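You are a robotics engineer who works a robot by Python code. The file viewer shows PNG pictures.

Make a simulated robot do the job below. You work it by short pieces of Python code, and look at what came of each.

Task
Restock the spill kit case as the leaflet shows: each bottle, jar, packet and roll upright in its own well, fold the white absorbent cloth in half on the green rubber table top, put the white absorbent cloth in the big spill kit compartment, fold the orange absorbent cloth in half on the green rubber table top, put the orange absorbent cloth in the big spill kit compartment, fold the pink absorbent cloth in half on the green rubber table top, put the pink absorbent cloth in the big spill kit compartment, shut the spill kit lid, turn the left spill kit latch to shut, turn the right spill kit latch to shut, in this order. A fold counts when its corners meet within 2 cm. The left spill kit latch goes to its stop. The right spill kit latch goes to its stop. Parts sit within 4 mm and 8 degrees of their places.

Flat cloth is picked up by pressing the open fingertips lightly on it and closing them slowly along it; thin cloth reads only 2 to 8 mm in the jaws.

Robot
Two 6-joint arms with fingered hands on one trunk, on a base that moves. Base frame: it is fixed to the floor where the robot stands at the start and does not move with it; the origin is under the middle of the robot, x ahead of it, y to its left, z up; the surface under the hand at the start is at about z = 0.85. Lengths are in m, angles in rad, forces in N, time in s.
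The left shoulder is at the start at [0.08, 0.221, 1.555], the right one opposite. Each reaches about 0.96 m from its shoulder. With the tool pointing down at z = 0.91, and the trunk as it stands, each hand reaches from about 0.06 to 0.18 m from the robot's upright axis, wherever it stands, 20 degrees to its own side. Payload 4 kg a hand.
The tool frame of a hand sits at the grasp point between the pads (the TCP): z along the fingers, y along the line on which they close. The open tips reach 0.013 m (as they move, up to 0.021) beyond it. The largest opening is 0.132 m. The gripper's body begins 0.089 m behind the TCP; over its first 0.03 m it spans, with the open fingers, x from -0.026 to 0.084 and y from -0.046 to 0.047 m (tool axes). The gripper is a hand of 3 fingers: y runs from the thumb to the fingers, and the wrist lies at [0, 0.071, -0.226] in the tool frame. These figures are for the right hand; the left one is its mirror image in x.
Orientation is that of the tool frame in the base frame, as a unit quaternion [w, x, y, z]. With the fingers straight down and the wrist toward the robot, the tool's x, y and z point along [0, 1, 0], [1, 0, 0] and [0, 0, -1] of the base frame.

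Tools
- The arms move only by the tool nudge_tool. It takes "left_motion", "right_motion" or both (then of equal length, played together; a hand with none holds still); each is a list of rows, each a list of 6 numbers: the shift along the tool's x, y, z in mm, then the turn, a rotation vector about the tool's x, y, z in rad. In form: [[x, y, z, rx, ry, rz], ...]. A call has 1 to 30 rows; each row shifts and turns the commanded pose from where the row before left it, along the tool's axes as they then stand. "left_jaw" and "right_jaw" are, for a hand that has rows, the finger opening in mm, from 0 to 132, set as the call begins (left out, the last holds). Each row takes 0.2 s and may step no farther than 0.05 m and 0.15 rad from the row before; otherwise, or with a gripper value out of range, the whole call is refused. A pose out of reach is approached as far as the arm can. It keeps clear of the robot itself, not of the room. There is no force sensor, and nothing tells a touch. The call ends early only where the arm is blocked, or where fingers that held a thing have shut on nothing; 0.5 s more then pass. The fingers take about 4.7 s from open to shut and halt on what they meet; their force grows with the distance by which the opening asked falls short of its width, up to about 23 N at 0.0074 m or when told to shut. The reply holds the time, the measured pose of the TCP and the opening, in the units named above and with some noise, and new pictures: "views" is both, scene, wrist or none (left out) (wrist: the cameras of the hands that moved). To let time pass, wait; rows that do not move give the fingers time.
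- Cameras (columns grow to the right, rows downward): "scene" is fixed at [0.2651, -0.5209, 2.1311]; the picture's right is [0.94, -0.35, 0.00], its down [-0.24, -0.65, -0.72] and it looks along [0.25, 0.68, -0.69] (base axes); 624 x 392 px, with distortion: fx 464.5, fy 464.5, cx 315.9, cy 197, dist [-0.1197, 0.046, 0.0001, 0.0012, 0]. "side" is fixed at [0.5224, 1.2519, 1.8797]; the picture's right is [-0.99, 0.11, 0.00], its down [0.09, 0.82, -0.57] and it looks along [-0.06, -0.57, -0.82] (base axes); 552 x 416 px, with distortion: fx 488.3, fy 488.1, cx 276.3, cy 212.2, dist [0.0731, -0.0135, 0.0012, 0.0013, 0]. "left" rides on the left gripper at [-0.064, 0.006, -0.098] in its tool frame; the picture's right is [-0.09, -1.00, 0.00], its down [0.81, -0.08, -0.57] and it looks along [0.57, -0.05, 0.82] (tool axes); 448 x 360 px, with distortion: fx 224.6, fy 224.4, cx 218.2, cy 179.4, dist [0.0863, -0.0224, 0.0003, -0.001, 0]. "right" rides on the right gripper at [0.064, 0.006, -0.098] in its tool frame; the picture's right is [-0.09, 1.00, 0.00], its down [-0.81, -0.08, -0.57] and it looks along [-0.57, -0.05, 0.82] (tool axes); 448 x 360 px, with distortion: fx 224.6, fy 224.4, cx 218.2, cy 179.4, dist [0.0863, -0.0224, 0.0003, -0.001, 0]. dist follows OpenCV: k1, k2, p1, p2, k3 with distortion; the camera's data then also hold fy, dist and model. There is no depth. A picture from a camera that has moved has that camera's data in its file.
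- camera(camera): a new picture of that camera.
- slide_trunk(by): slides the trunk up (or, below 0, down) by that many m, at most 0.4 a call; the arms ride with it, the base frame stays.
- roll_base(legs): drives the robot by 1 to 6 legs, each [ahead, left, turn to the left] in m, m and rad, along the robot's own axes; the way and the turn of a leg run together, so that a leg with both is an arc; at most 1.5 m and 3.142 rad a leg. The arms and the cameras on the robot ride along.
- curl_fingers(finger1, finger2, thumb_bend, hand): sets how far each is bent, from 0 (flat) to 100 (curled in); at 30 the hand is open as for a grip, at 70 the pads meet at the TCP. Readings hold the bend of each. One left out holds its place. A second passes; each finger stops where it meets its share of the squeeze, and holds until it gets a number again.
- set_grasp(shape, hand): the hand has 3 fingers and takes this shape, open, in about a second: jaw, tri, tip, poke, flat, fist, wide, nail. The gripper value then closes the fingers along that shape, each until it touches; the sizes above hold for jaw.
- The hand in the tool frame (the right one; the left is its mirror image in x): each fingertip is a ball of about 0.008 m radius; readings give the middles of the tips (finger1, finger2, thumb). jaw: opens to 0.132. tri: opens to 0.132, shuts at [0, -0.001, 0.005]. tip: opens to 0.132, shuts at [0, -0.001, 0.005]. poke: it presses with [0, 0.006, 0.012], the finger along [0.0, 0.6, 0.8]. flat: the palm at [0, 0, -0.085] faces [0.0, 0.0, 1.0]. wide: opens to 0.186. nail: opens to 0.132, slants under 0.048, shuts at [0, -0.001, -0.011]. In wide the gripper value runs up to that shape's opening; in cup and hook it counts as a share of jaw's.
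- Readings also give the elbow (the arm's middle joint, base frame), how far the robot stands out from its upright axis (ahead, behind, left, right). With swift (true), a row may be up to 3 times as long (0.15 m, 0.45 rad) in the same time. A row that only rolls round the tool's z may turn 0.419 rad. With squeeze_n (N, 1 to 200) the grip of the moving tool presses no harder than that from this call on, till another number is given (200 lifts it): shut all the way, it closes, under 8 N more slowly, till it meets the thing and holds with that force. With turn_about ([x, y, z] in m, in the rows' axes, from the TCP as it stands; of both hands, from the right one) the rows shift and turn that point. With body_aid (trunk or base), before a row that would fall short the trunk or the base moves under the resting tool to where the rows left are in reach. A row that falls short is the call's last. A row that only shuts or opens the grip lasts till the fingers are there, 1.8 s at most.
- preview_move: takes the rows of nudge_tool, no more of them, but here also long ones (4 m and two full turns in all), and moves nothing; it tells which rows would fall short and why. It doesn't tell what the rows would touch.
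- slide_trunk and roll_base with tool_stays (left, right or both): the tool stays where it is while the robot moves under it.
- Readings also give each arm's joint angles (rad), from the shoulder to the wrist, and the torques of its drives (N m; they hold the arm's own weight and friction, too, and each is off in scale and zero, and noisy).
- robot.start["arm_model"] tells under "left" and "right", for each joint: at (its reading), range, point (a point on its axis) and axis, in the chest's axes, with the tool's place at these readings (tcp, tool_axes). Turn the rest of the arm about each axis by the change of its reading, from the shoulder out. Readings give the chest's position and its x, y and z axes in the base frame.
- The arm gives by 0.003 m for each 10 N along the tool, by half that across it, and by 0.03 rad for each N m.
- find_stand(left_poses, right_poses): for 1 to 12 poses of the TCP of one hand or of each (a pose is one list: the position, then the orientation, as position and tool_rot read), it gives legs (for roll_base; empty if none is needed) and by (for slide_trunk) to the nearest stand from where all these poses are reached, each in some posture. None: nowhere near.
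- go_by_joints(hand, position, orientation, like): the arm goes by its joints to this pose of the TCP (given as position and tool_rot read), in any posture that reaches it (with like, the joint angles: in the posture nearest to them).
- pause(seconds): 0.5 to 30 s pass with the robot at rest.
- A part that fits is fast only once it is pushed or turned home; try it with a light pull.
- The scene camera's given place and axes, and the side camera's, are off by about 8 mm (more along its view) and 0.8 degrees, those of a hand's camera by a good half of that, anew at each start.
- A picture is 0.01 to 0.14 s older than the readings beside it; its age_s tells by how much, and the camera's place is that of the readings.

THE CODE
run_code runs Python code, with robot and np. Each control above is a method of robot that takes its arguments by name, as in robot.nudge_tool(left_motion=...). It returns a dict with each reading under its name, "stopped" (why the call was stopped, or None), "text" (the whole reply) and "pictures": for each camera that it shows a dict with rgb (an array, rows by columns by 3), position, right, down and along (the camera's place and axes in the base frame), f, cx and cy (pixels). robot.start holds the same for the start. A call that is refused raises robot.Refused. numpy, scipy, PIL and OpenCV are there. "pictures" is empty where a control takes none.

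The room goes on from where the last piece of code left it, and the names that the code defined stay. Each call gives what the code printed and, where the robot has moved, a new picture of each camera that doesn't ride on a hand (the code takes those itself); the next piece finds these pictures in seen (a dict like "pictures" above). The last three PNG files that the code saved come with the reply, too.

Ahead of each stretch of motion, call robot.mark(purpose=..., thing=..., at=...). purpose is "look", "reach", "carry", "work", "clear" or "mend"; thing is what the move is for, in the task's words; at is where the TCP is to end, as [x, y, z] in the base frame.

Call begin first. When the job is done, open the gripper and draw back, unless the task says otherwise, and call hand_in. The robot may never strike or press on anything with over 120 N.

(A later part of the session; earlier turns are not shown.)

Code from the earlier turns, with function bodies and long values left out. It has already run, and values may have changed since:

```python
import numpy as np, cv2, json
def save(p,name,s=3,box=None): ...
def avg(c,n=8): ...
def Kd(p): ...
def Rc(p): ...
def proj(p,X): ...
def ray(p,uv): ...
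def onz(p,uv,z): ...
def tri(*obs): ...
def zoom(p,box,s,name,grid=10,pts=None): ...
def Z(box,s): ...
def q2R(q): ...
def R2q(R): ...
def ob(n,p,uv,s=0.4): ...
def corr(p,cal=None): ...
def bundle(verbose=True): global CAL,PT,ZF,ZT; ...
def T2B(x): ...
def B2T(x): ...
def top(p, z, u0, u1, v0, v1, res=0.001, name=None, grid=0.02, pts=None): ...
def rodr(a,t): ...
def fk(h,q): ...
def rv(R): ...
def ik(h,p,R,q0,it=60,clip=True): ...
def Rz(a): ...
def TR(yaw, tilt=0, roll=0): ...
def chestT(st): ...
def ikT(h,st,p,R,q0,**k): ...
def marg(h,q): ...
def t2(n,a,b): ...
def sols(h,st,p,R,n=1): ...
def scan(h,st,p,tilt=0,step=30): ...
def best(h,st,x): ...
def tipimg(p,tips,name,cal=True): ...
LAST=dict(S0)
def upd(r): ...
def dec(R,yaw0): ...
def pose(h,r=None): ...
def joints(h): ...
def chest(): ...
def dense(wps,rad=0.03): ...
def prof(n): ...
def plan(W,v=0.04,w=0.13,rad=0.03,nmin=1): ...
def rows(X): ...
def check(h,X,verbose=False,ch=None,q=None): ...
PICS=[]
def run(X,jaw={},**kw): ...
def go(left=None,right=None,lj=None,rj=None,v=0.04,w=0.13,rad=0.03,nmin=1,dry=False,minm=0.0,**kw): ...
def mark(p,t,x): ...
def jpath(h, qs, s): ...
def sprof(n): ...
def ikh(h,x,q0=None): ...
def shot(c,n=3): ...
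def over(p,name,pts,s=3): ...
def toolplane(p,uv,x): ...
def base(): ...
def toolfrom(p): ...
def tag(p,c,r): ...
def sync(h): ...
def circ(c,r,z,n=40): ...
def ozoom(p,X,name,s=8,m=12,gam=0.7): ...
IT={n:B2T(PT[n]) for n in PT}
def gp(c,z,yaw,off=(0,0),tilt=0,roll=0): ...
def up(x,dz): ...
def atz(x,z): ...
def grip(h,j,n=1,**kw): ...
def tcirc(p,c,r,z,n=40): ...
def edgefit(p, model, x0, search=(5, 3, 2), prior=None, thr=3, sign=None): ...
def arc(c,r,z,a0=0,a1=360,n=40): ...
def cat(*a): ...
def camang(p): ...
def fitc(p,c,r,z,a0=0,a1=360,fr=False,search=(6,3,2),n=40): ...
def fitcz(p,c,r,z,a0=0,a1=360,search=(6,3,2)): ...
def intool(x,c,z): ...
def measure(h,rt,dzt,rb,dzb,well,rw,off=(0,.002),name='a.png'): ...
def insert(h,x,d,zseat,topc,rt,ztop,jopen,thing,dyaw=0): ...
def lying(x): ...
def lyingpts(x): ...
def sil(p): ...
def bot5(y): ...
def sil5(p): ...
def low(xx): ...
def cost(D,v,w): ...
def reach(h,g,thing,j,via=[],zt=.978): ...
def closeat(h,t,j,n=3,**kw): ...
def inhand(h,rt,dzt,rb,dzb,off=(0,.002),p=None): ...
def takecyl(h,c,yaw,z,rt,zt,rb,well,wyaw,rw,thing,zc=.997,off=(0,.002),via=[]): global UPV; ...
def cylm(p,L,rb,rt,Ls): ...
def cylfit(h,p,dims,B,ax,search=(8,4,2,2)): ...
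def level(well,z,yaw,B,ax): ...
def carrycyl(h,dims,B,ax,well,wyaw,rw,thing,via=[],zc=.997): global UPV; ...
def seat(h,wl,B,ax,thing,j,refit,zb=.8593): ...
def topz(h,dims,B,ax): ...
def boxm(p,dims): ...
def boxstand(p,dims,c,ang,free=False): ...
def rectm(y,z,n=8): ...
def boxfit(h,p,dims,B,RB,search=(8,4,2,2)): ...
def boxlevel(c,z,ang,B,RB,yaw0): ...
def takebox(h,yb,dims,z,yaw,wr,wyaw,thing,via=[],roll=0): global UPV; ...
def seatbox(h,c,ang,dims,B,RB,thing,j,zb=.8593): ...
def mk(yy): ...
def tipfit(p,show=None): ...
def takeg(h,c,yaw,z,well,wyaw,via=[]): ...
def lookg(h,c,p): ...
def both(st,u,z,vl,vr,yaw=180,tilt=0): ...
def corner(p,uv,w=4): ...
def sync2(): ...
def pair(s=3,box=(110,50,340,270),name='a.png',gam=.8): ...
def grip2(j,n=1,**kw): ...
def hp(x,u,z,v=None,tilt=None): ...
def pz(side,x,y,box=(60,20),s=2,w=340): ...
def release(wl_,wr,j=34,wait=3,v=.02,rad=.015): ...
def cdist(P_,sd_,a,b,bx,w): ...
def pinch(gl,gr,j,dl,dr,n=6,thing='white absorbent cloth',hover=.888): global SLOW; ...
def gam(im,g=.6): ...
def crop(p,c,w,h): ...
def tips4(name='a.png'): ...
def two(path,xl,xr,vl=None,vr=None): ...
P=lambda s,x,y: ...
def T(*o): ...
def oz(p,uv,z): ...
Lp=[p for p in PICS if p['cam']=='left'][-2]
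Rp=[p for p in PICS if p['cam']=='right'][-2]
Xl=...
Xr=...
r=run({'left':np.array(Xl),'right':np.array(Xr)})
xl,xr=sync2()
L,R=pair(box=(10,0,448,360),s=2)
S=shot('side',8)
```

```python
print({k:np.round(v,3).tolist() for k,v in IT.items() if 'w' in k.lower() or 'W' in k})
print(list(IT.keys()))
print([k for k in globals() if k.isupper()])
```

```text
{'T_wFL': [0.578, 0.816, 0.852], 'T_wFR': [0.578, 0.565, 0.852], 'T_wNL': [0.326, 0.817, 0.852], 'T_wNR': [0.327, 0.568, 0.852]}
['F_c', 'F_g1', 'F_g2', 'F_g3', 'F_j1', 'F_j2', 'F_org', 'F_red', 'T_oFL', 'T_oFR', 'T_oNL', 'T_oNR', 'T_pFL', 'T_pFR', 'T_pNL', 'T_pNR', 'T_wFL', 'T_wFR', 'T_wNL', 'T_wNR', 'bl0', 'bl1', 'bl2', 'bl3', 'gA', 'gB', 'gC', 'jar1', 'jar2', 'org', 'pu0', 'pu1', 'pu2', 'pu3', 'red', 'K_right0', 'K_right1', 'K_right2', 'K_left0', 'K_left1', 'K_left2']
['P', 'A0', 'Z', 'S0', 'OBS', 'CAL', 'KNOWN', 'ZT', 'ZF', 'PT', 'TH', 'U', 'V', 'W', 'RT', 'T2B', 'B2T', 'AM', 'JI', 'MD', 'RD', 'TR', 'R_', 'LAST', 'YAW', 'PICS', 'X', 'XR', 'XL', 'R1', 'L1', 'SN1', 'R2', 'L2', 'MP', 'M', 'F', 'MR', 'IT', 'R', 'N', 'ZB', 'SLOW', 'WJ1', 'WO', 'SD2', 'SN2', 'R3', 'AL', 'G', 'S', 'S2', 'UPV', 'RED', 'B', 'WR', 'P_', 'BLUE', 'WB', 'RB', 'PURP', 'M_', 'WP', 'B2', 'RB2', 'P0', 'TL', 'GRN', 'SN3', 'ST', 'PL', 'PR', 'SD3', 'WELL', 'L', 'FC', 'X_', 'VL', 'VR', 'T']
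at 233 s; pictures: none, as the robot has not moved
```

```python
xl,xr=sync2()
cl=xl+[-0.021,-0.0055,-.0014,0,0,0];cr=xr+[0.004,-0.0075,-.0014,0,0,0]
cl0=xl+[0,0,-.0014,0,0,0];cr0=xr+[0,0,-.0014,0,0,0]
Xl=[xl]+[cl0+(cl-cl0)*s for s in (.1,.33,.6,.87,1,1)];Xr=[xr]+[cr0+(cr-cr0)*s for s in (.1,.33,.6,.87,1,1)]
hl=np.array([0.768,0.766,0.887,-180,7,0]);hr=np.array([0.80,0.56,0.925,180,12,0])
for s,zf in ((0,.35),(.12,.8),(.4,1),(.7,1),(.92,1),(1,1)):
    a=cl+(hl-cl)*s;a[2]=cl[2]+(0.891-cl[2])*zf-(0.004*s**3);Xl.append(a)
    b=cr+(hr-cr)*s;b[2]=cr[2]+(hr[2]-cr[2])*max(s,zf*.3);Xr.append(b)
X={'left':np.array(Xl),'right':np.array(Xr)}
for h in X:print(check(h,X[h]))
mark('mend','white absorbent cloth',hl)
r=run(X)
xl,xr=sync2();print(xl,xr)
L,R=pair(box=(10,0,448,360),s=2)
top(L,0.860,0.70,0.89,0.66,0.83,0.0002,'b.png');top(R,0.860,0.70,0.89,0.52,0.69,0.0002,'c.png');
```

```text
((0.221, 12, 5), 0.0001, 0.09, array([-0.2507,  0.5783,  0.9891, -0.2583, -0.7794, -2.7814]))
((0.093, 12, 5), 0.0001, 0.1, array([-0.1594,  0.581 ,  1.0692, -0.1853, -0.7576, -2.9094]))
left n 12 at [   0.7679    0.7665    0.8856 -179.7925    6.9466    0.6172] err mm [-0.1  0.5 -1.4] open 0.0205 t 235.5
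right n 12 at [  0.8009   0.5594   0.9228 179.8557  12.1219   0.4261] err mm [ 0.9 -0.6 -2.2] open 0.0192 t 235.5
[   0.7681    0.767     0.8855 -179.8141    6.9435    0.5069] [  0.7998   0.5598   0.923  179.9972  12.0741   0.1621]
at 235 s; pictures: scene, side, a.png, b.png, c.png
```

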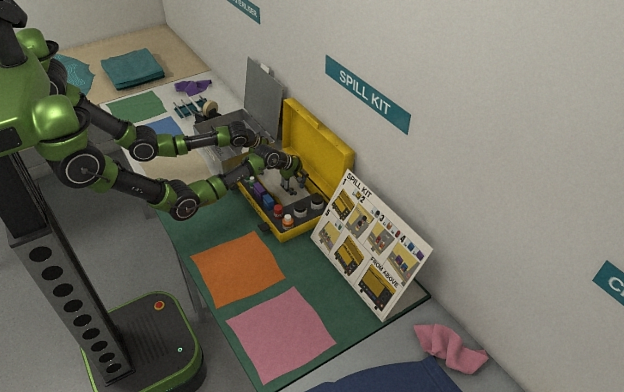

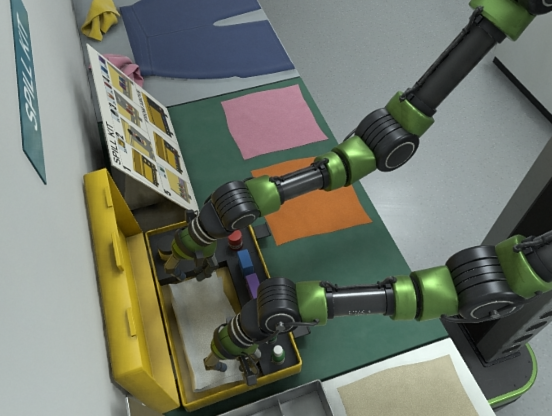

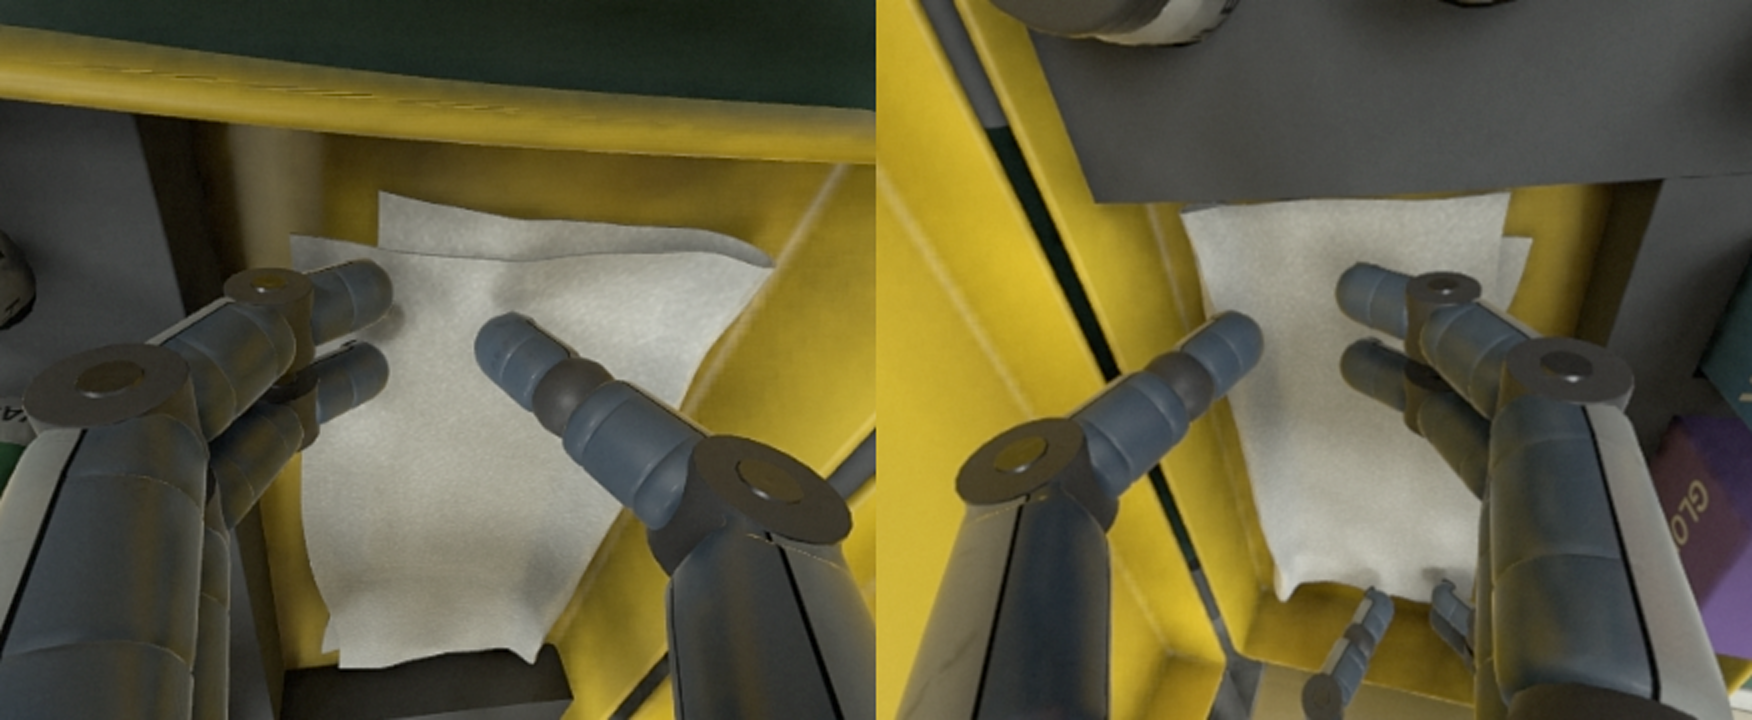

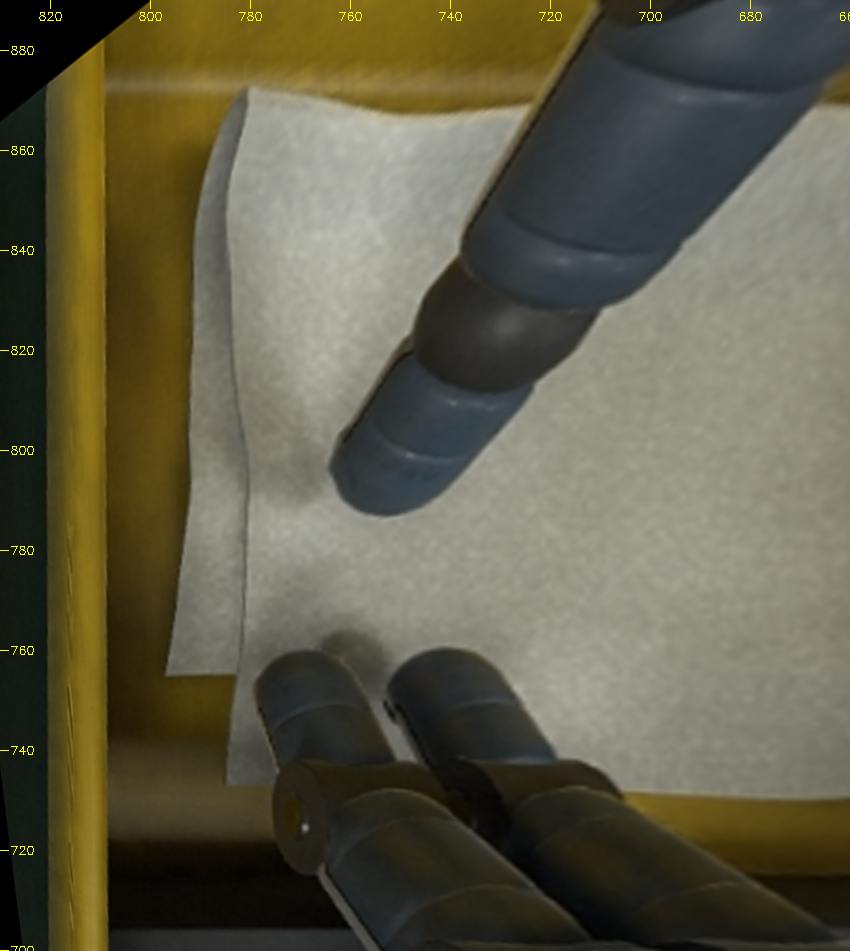

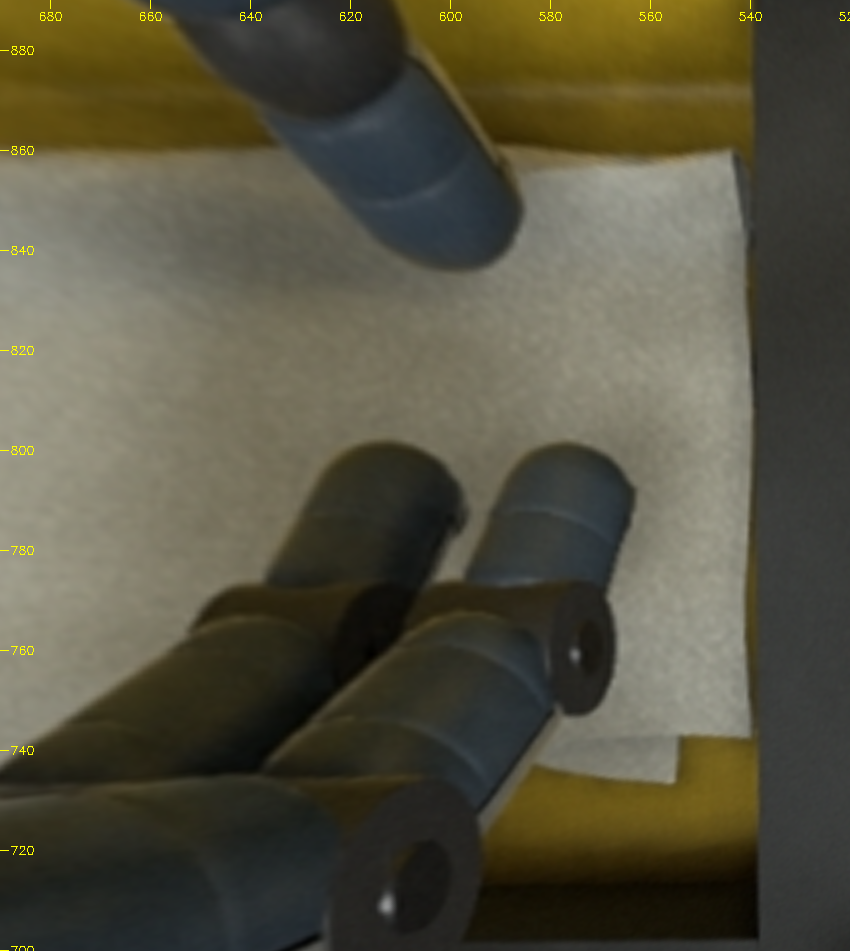

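```python
mark('mend','white absorbent cloth',[0.793,0.778,0.872])
r=upd(robot.curl_fingers(finger2=82,hand='left'))
print(r['left_fingertips'],r['left_bend'],r['stopped'])
xl=sync('left');print(xl)
L=shot('left',3);save(L['rgb'],'a.png',2)
for y,n in ((760,'u760'),):
    pass
for uv in ((380,192),(378,248),(290,235),(520,218),(520,260),(620,226),(620,254)):
    print(uv,oz(L,P('L',*uv),.858),oz(L,P('L',*uv),.863))
```

```text
[[-0.0119, 0.019, 0.0046], [0.0127, -0.011, -0.0117], [0.0001, -0.0195, 0.0037]] [64.0, 82.0, 64.0] None
[   0.7682    0.7669    0.8854 -179.8071    6.8673    0.5312]
(380, 192) [0.7554 0.7961 0.858 ] [0.755  0.7976 0.863 ]
(378, 248) [0.7554 0.7817 0.858 ] [0.7551 0.7837 0.863 ]
(290, 235) [0.7329 0.7839 0.858 ] [0.7335 0.7859 0.863 ]
(520, 218) [0.7928 0.7917 0.858 ] [0.7909 0.7933 0.863 ]
(520, 260) [0.7957 0.78   0.858 ] [0.7936 0.7821 0.863 ]
(620, 226) [0.8215 0.7907 0.858 ] [0.8184 0.7923 0.863 ]
(620, 254) [0.8247 0.7827 0.858 ] [0.8214 0.7847 0.863 ]
at 237 s; pictures: scene, side, a.png
```

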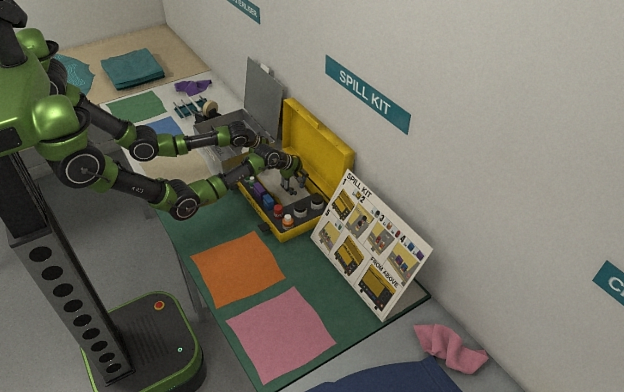

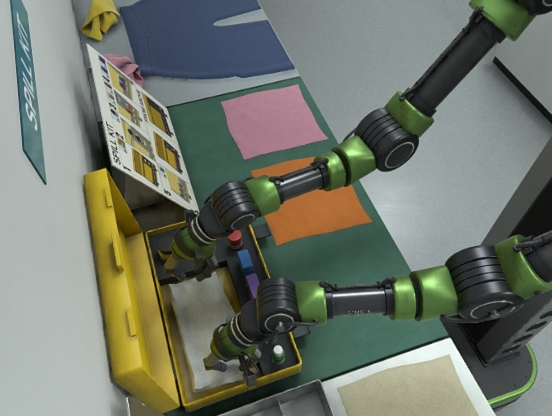

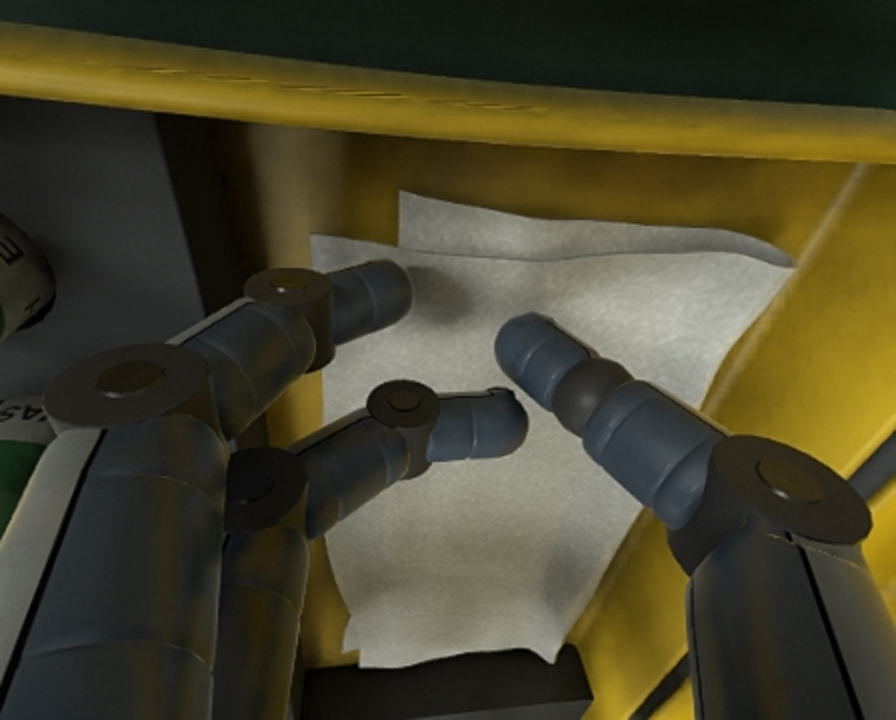

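```python
SLOW=[0.884,0.874,0.004]
g=np.array([0.7861,0.7778,0.8698,-184,1.3,0])
r=go(left=[atz(g,0.882),g],v=.012,rad=.004)
xl=sync('left');print(xl,r['left_fingertips'],r['left_bend'])
Rm=TR(*xl[3:]);print(np.round(xl[:3]+np.array(r['left_fingertips'])@Rm.T,4))
L,R=pair(box=(10,0,448,360),s=2)
```

```text
left n 6 at [   0.7868    0.777     0.8735 -184.09      1.391    -0.1401] err mm [ 0.7 -0.8  3.7] open 0.0237 t 238.2
[   0.7869    0.7775    0.8735 -184.0817    1.349    -0.3234] [[-0.0119, 0.0181, 0.0047], [0.0127, -0.011, -0.0117], [0.0001, -0.0195, 0.0037]] [64.0, 82.0, 64.0]
[[0.7698 0.7906 0.8685]
 [0.7967 0.764  0.8854]
 [0.8064 0.776  0.8703]]
at 238 s; pictures: scene, side, a.png
```

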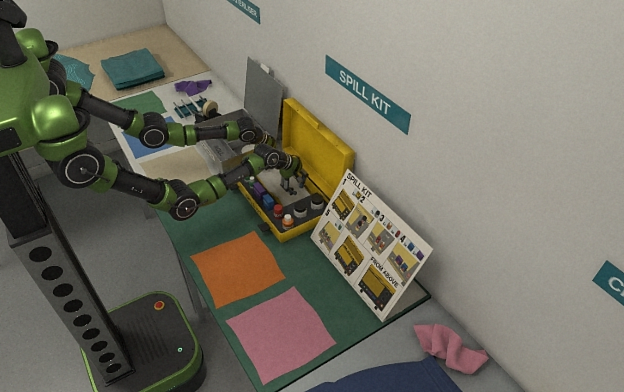

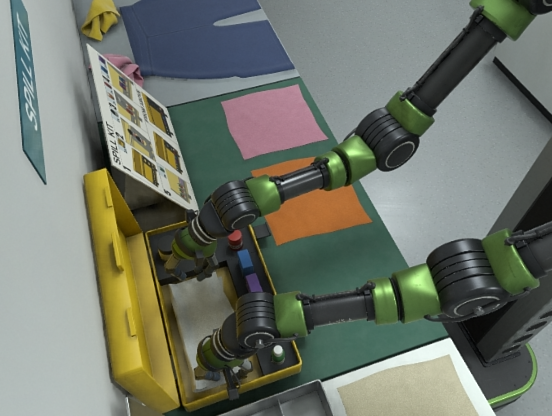

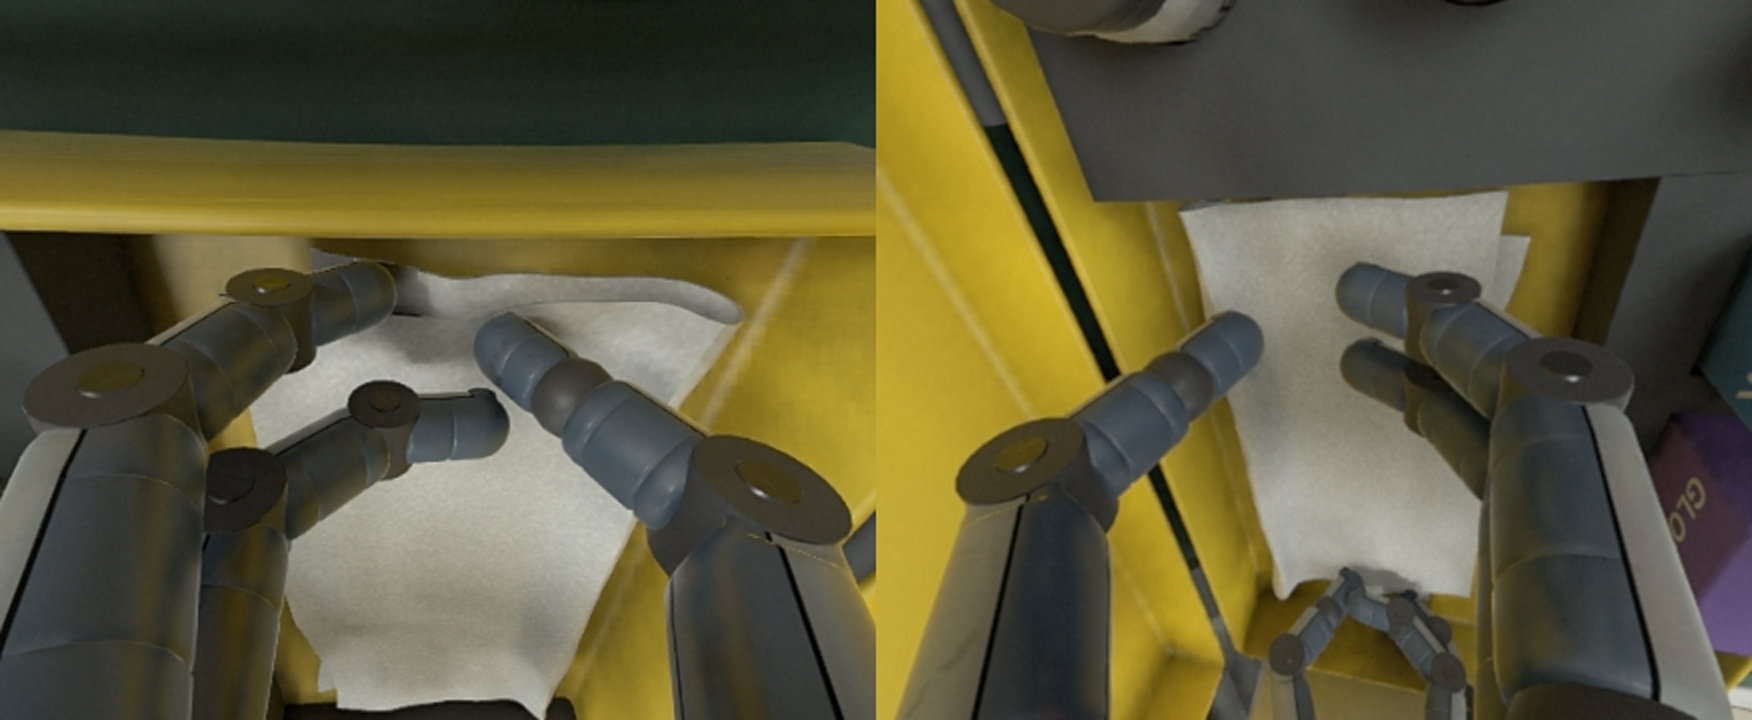

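```python
R=shot('right',6);L=shot('left',4)
zoom(R,(200,265,310,335),10,'b.png');zoom(L,(140,110,310,200),7,'c.png')
print(LAST['left_torques'] if 'left_torques' in LAST else [k for k in LAST if 'left' in k])
```

```text
['left_position', 'left_tool_rot', 'left_opening', 'left_shape', 'left_bend', 'left_fingertips', 'left_joint angles', 'left_joint torques', 'left_elbow', 'trunk travel left (down, up)', "left joints allow a turn about the tool's z of"]
at 238 s; pictures: b.png, c.png
```

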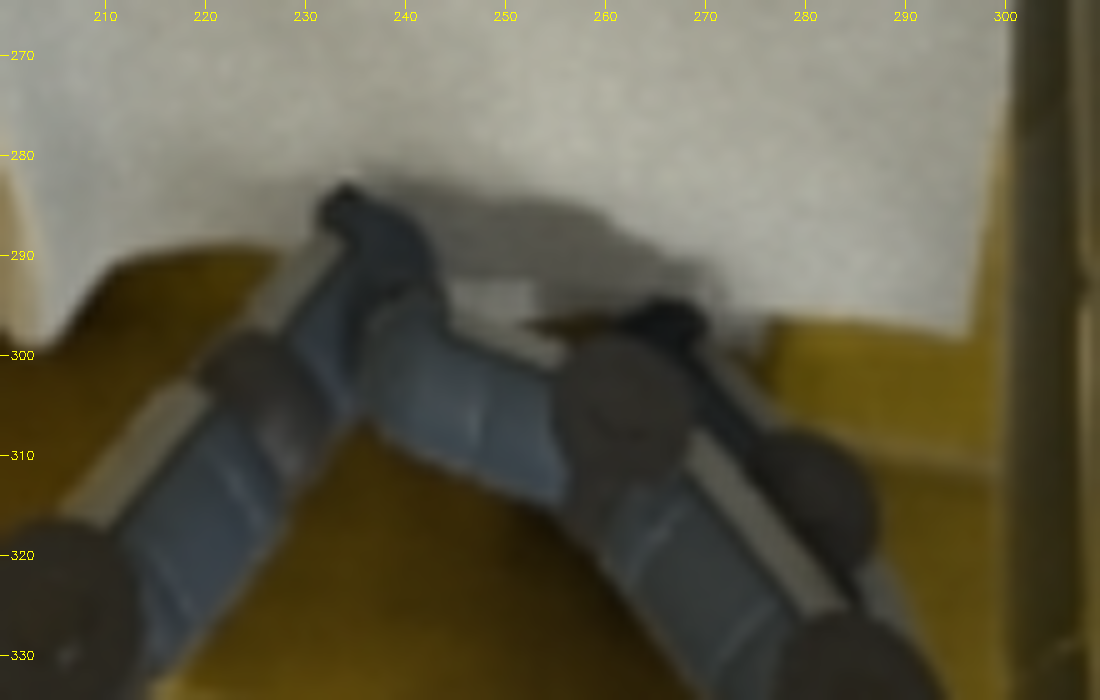

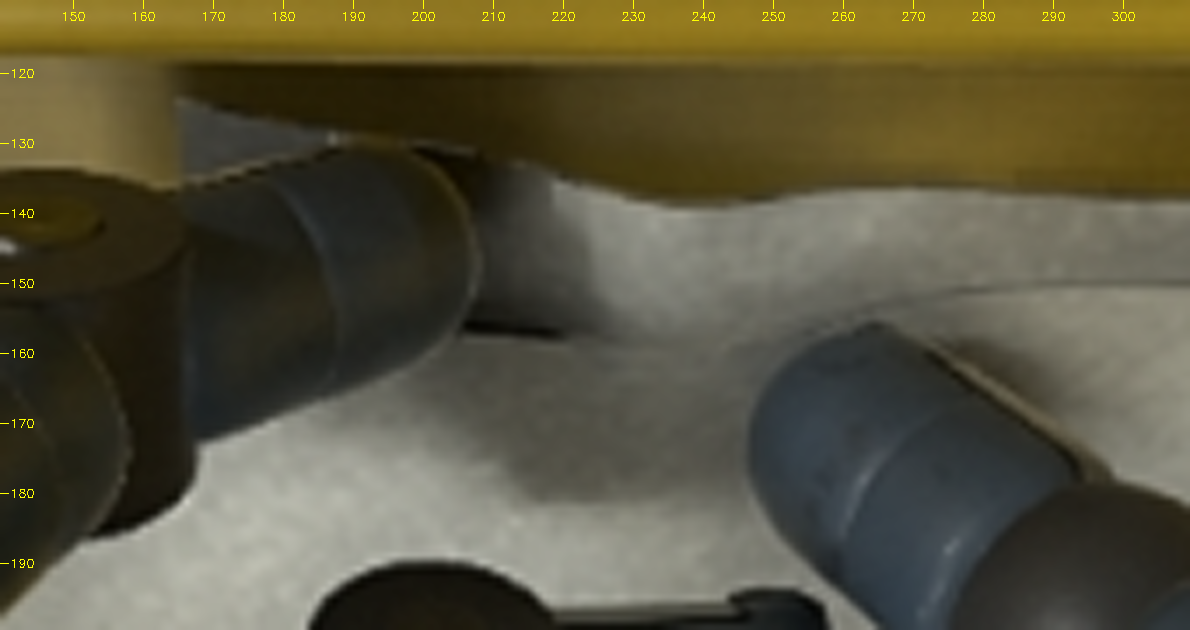

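```python
r=upd(robot.curl_fingers(finger1=58,thumb_bend=58,hand='left'))
print(r['left_fingertips'],r['left_bend'],r['stopped'])
xl=sync('left');print(xl)
Rm=TR(*xl[3:]);print(np.round(xl[:3]+np.array(r['left_fingertips'])@Rm.T,4))
L,R=pair(box=(10,0,448,360),s=2)
top(R,0.861,0.70,0.89,0.52,0.83,0.0003,'c.png');
```

```text
[[-0.0125, 0.024, 0.0035], [0.0127, -0.011, -0.0117], [-0.0002, -0.0298, 0.0046]] [61.0, 82.0, 57.0] None
[   0.7879    0.7775    0.8731 -184.1172    1.3279   -0.3653]
[[0.7649 0.7917 0.8691]
 [0.7976 0.764  0.8849]
 [0.8177 0.7756 0.8692]]
at 239 s; pictures: scene, side, a.png, c.png
```

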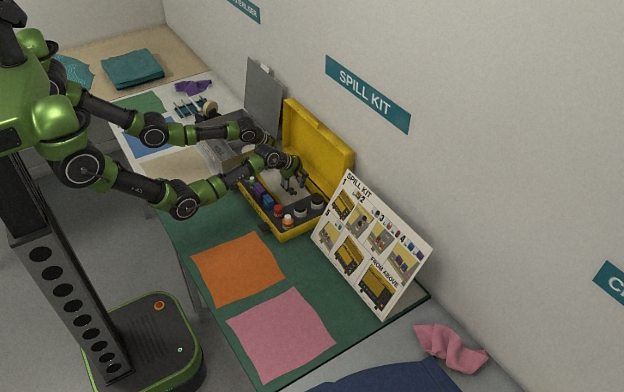

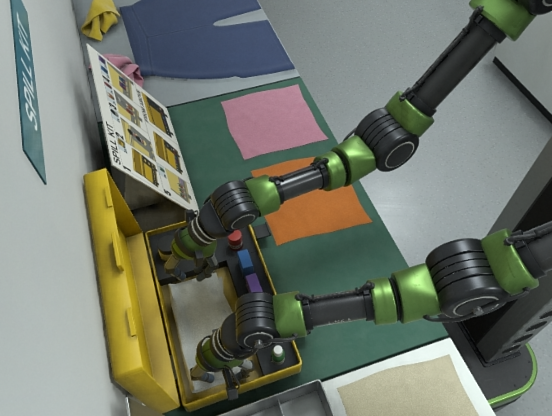

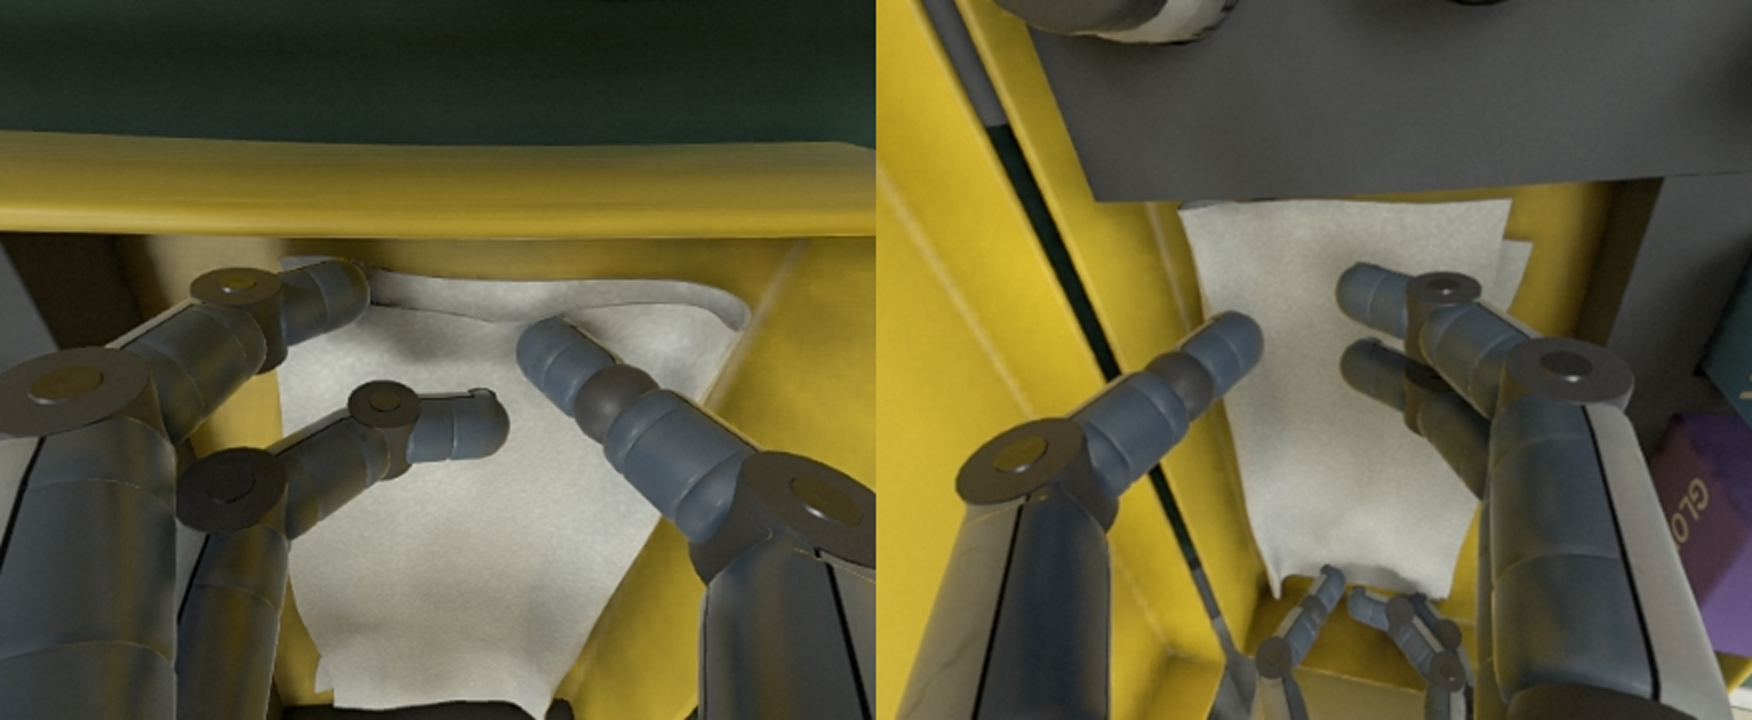

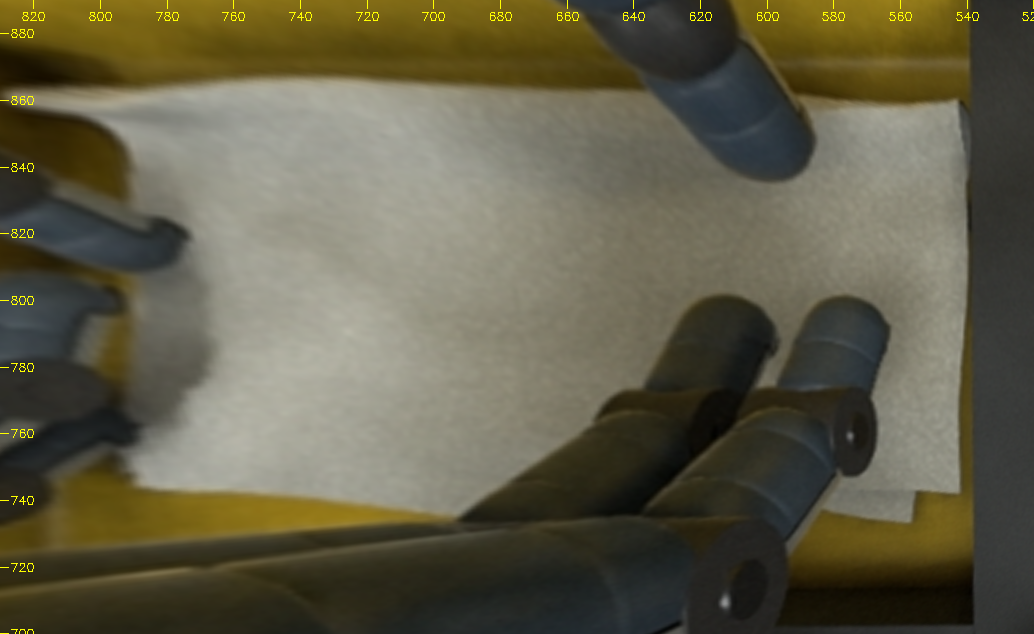

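```python
print('L bot',oz(L,P('L',279,257),.859),'L top',oz(R,P('R',1448,598),.862))
print('R top',T((R,P('R',1512,199)),(L,P('L',336,707))),'R bot',T((R,P('R',1532,241)),(L,P('L',316,692))))
print(oz(R,P('R',1512,199),.863),oz(R,P('R',1532,241),.859))
R=shot('right',6)
zoom(R,(270,85,340,165),12,'b.png')
S=shot('side',8);top(S,0.861,0.69,0.89,0.51,0.83,0.0003,'c.png');
```

```text
L bot [0.7505 0.7956 0.859 ] L top [0.7439 0.7869 0.862 ]
R top (array([0.7439, 0.5411, 0.864 ]), [1.3, 1.3]) R bot (array([0.7349, 0.5555, 0.8622]), [0.8, 0.8])
[0.7424 0.5416 0.863 ] [0.7333 0.5569 0.859 ]
at 239 s; pictures: b.png, c.png
```

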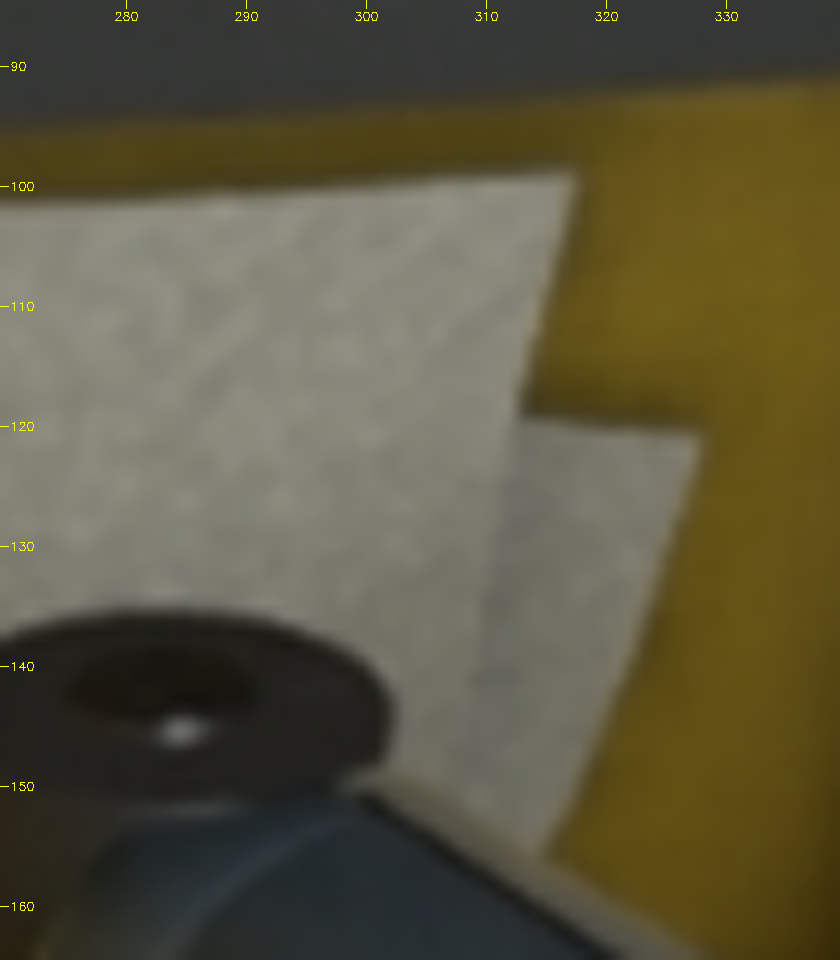

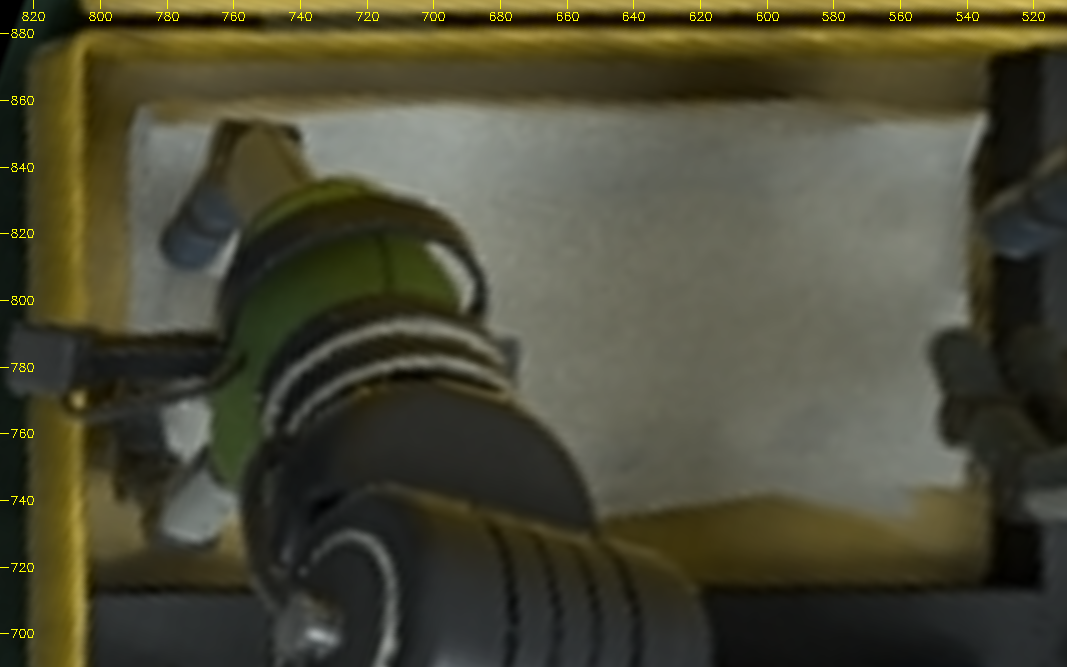

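```python
xr=sync('right')
g=np.array([0.7835,0.5572,0.8747,180,7,0])
mark('mend','white absorbent cloth',g)
r=upd(robot.curl_fingers(finger2=82,hand='right'));print(r['right_fingertips'])
SLOW=[0.888,0.878,0.004]
r=go(right=[atz(g,0.895)+[0,.001,0,0,0,0],g],v=.014,rad=.008)
xr=sync('right');print(xr,r['right_fingertips'],r['right_bend'])
Rm=TR(*xr[3:]);print(np.round(xr[:3]+np.array(r['right_fingertips'])@Rm.T,4))
L,R=pair(box=(10,0,448,360),s=2)
```

```text
[[0.0113, 0.0182, 0.0057], [-0.0112, -0.0102, -0.0108], [-0.0001, -0.0193, 0.0035]]
right n 7 at [  0.7834   0.5572   0.8758 179.8597   7.0749   0.2016] err mm [-0.1  0.   1.1] open 0.023 t 241.8
[  0.7822   0.5578   0.8758 179.9922   7.0318  -0.039 ] [[0.0117, 0.0166, 0.0056], [-0.0121, -0.0108, -0.0103], [-0.0001, -0.0193, 0.0035]] [64.0, 82.0, 64.0]
[[0.7664 0.5461 0.8682]
 [0.7917 0.5698 0.8874]
 [0.8018 0.5579 0.8747]]
at 242 s; pictures: scene, side, a.png
```

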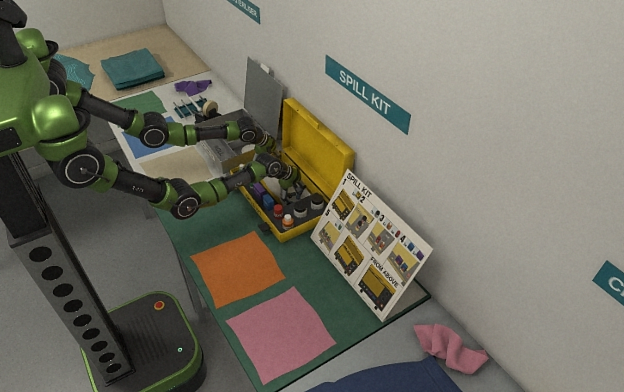

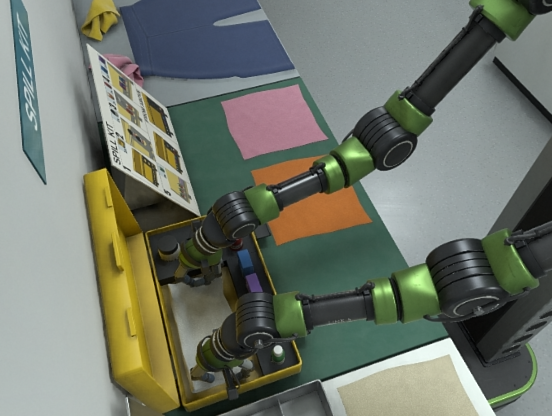

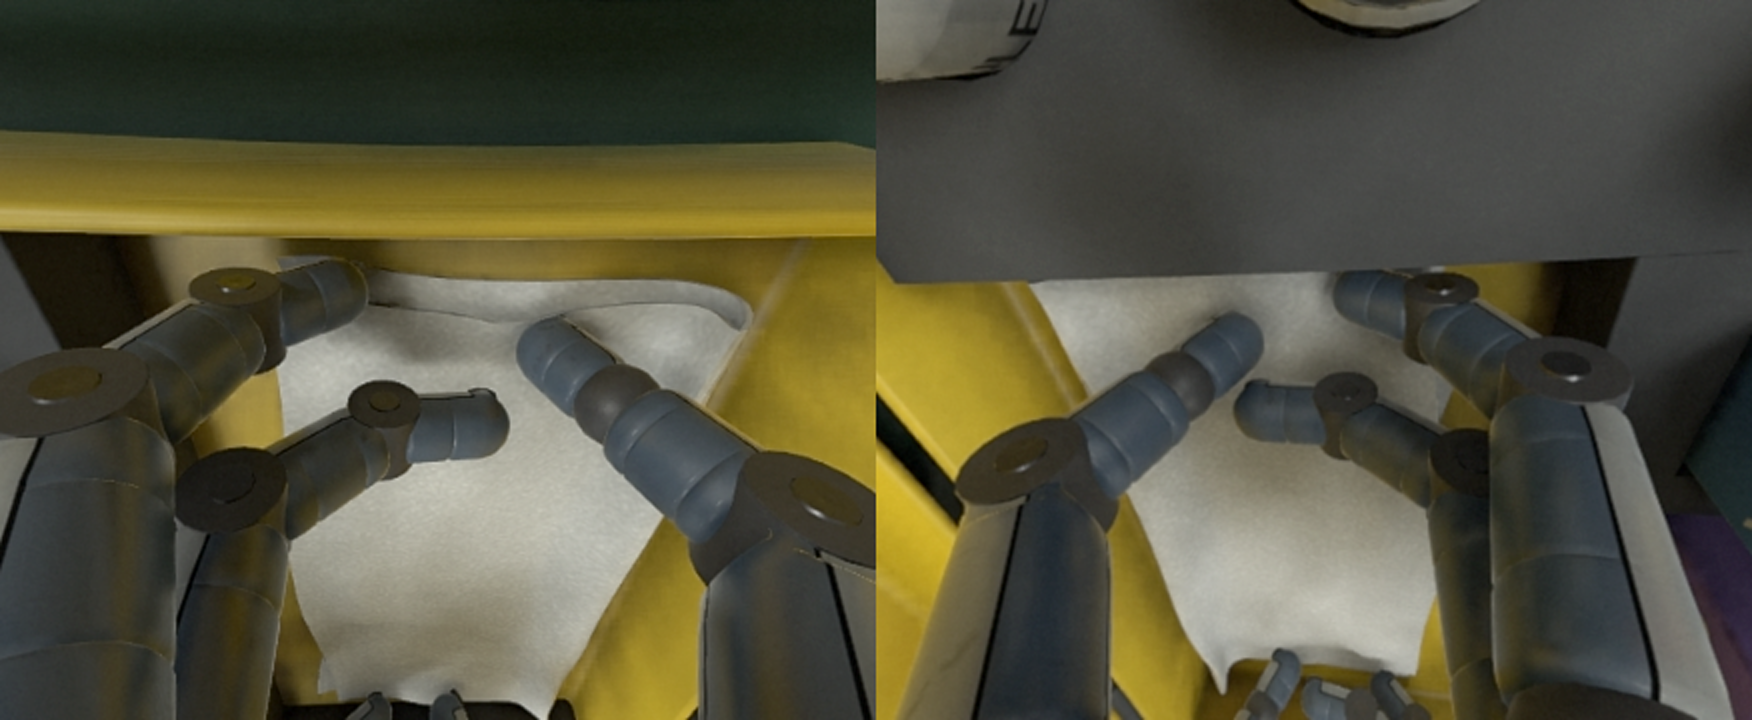

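```python
Xr=[xr+np.array(d+[0,0,0]) for d in ([0,0,0],[-.001,.0003,-.0011],[-.004,.0012,-.0011],[-.007,.002,-.0011],[-.009,.0025,-.0011])]
r=run({'right':np.array(Xr)})
xr=sync('right');print(xr,r['right_fingertips'])
L0=L
L=shot('left',6);R=shot('right',3)
a=np.hstack([L0['rgb'][315:360,145:215],L['rgb'][315:360,145:215]]);save(a,'a.png',12)
```

```text
right n 4 at [  0.7749   0.5592   0.8746 179.8597   7.0749   0.2016] err mm [ 1.7 -1.  -0.1] open 0.0218 t 243.0
[  0.7736   0.5599   0.8746 180.0163   7.0758  -0.0402] [[0.0117, 0.0163, 0.003], [-0.0121, -0.0108, -0.0103], [-0.0001, -0.0193, 0.0035]]
at 243 s; pictures: scene, side, a.png
```

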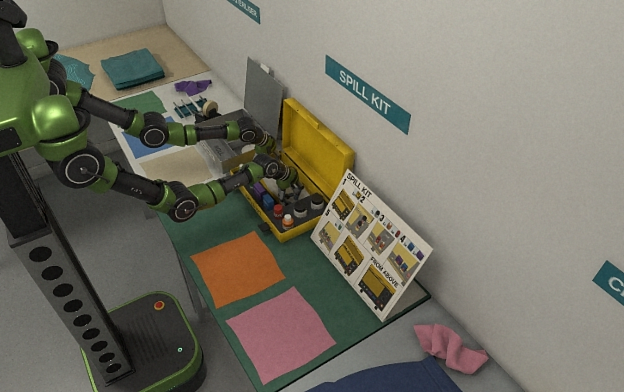

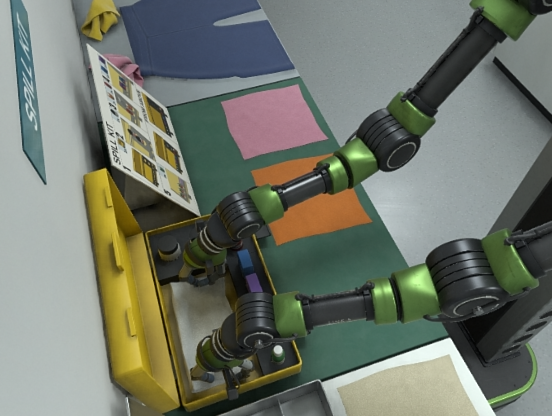

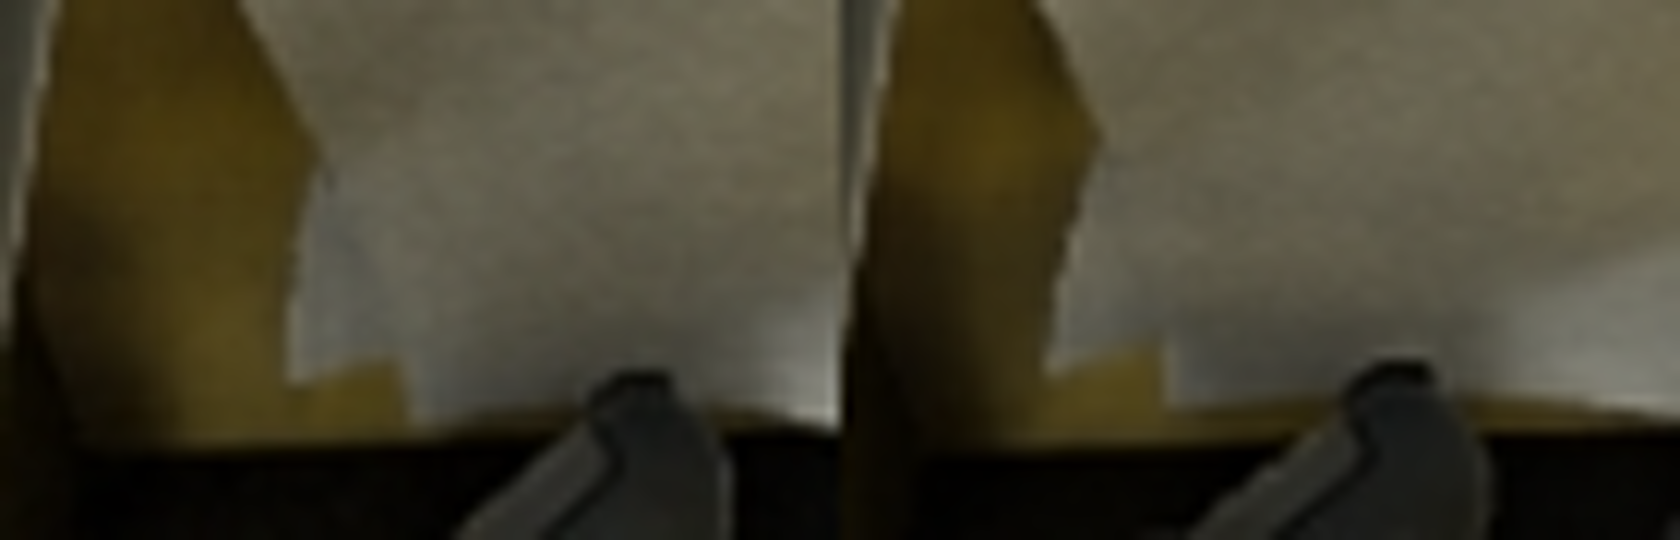

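```python
xl,xr=sync2()
SLOW=[0.89,0.875,0.005]
el=np.array([0.790,0.772,0.935,-182,3,0]);er=np.array([0.782,0.566,0.935,179,4,0])
mark('clear','white absorbent cloth',el)
r=go(left=[atz(xl,0.895),el],right=[atz(xr,0.895),er],v=.022,rad=.008)
xl,xr=sync2()
L,R=pair(box=(10,0,448,360),s=2)
top(L,0.861,0.70,0.89,0.66,0.83,0.0002,'b.png');top(R,0.861,0.70,0.89,0.52,0.69,0.0002,'c.png');
```

```text
left n 5 at [   0.788     0.772     0.9315 -182.0421    3.0658    0.2833] err mm [-2.  -0.  -3.5] open 0.0461 t 244.6
right n 5 at [  0.7829   0.5657   0.9339 179.2544   4.0801  -0.0652] err mm [ 0.9 -0.3 -1.1] open 0.0237 t 244.6
at 245 s; pictures: scene, side, a.png, b.png, c.png
```

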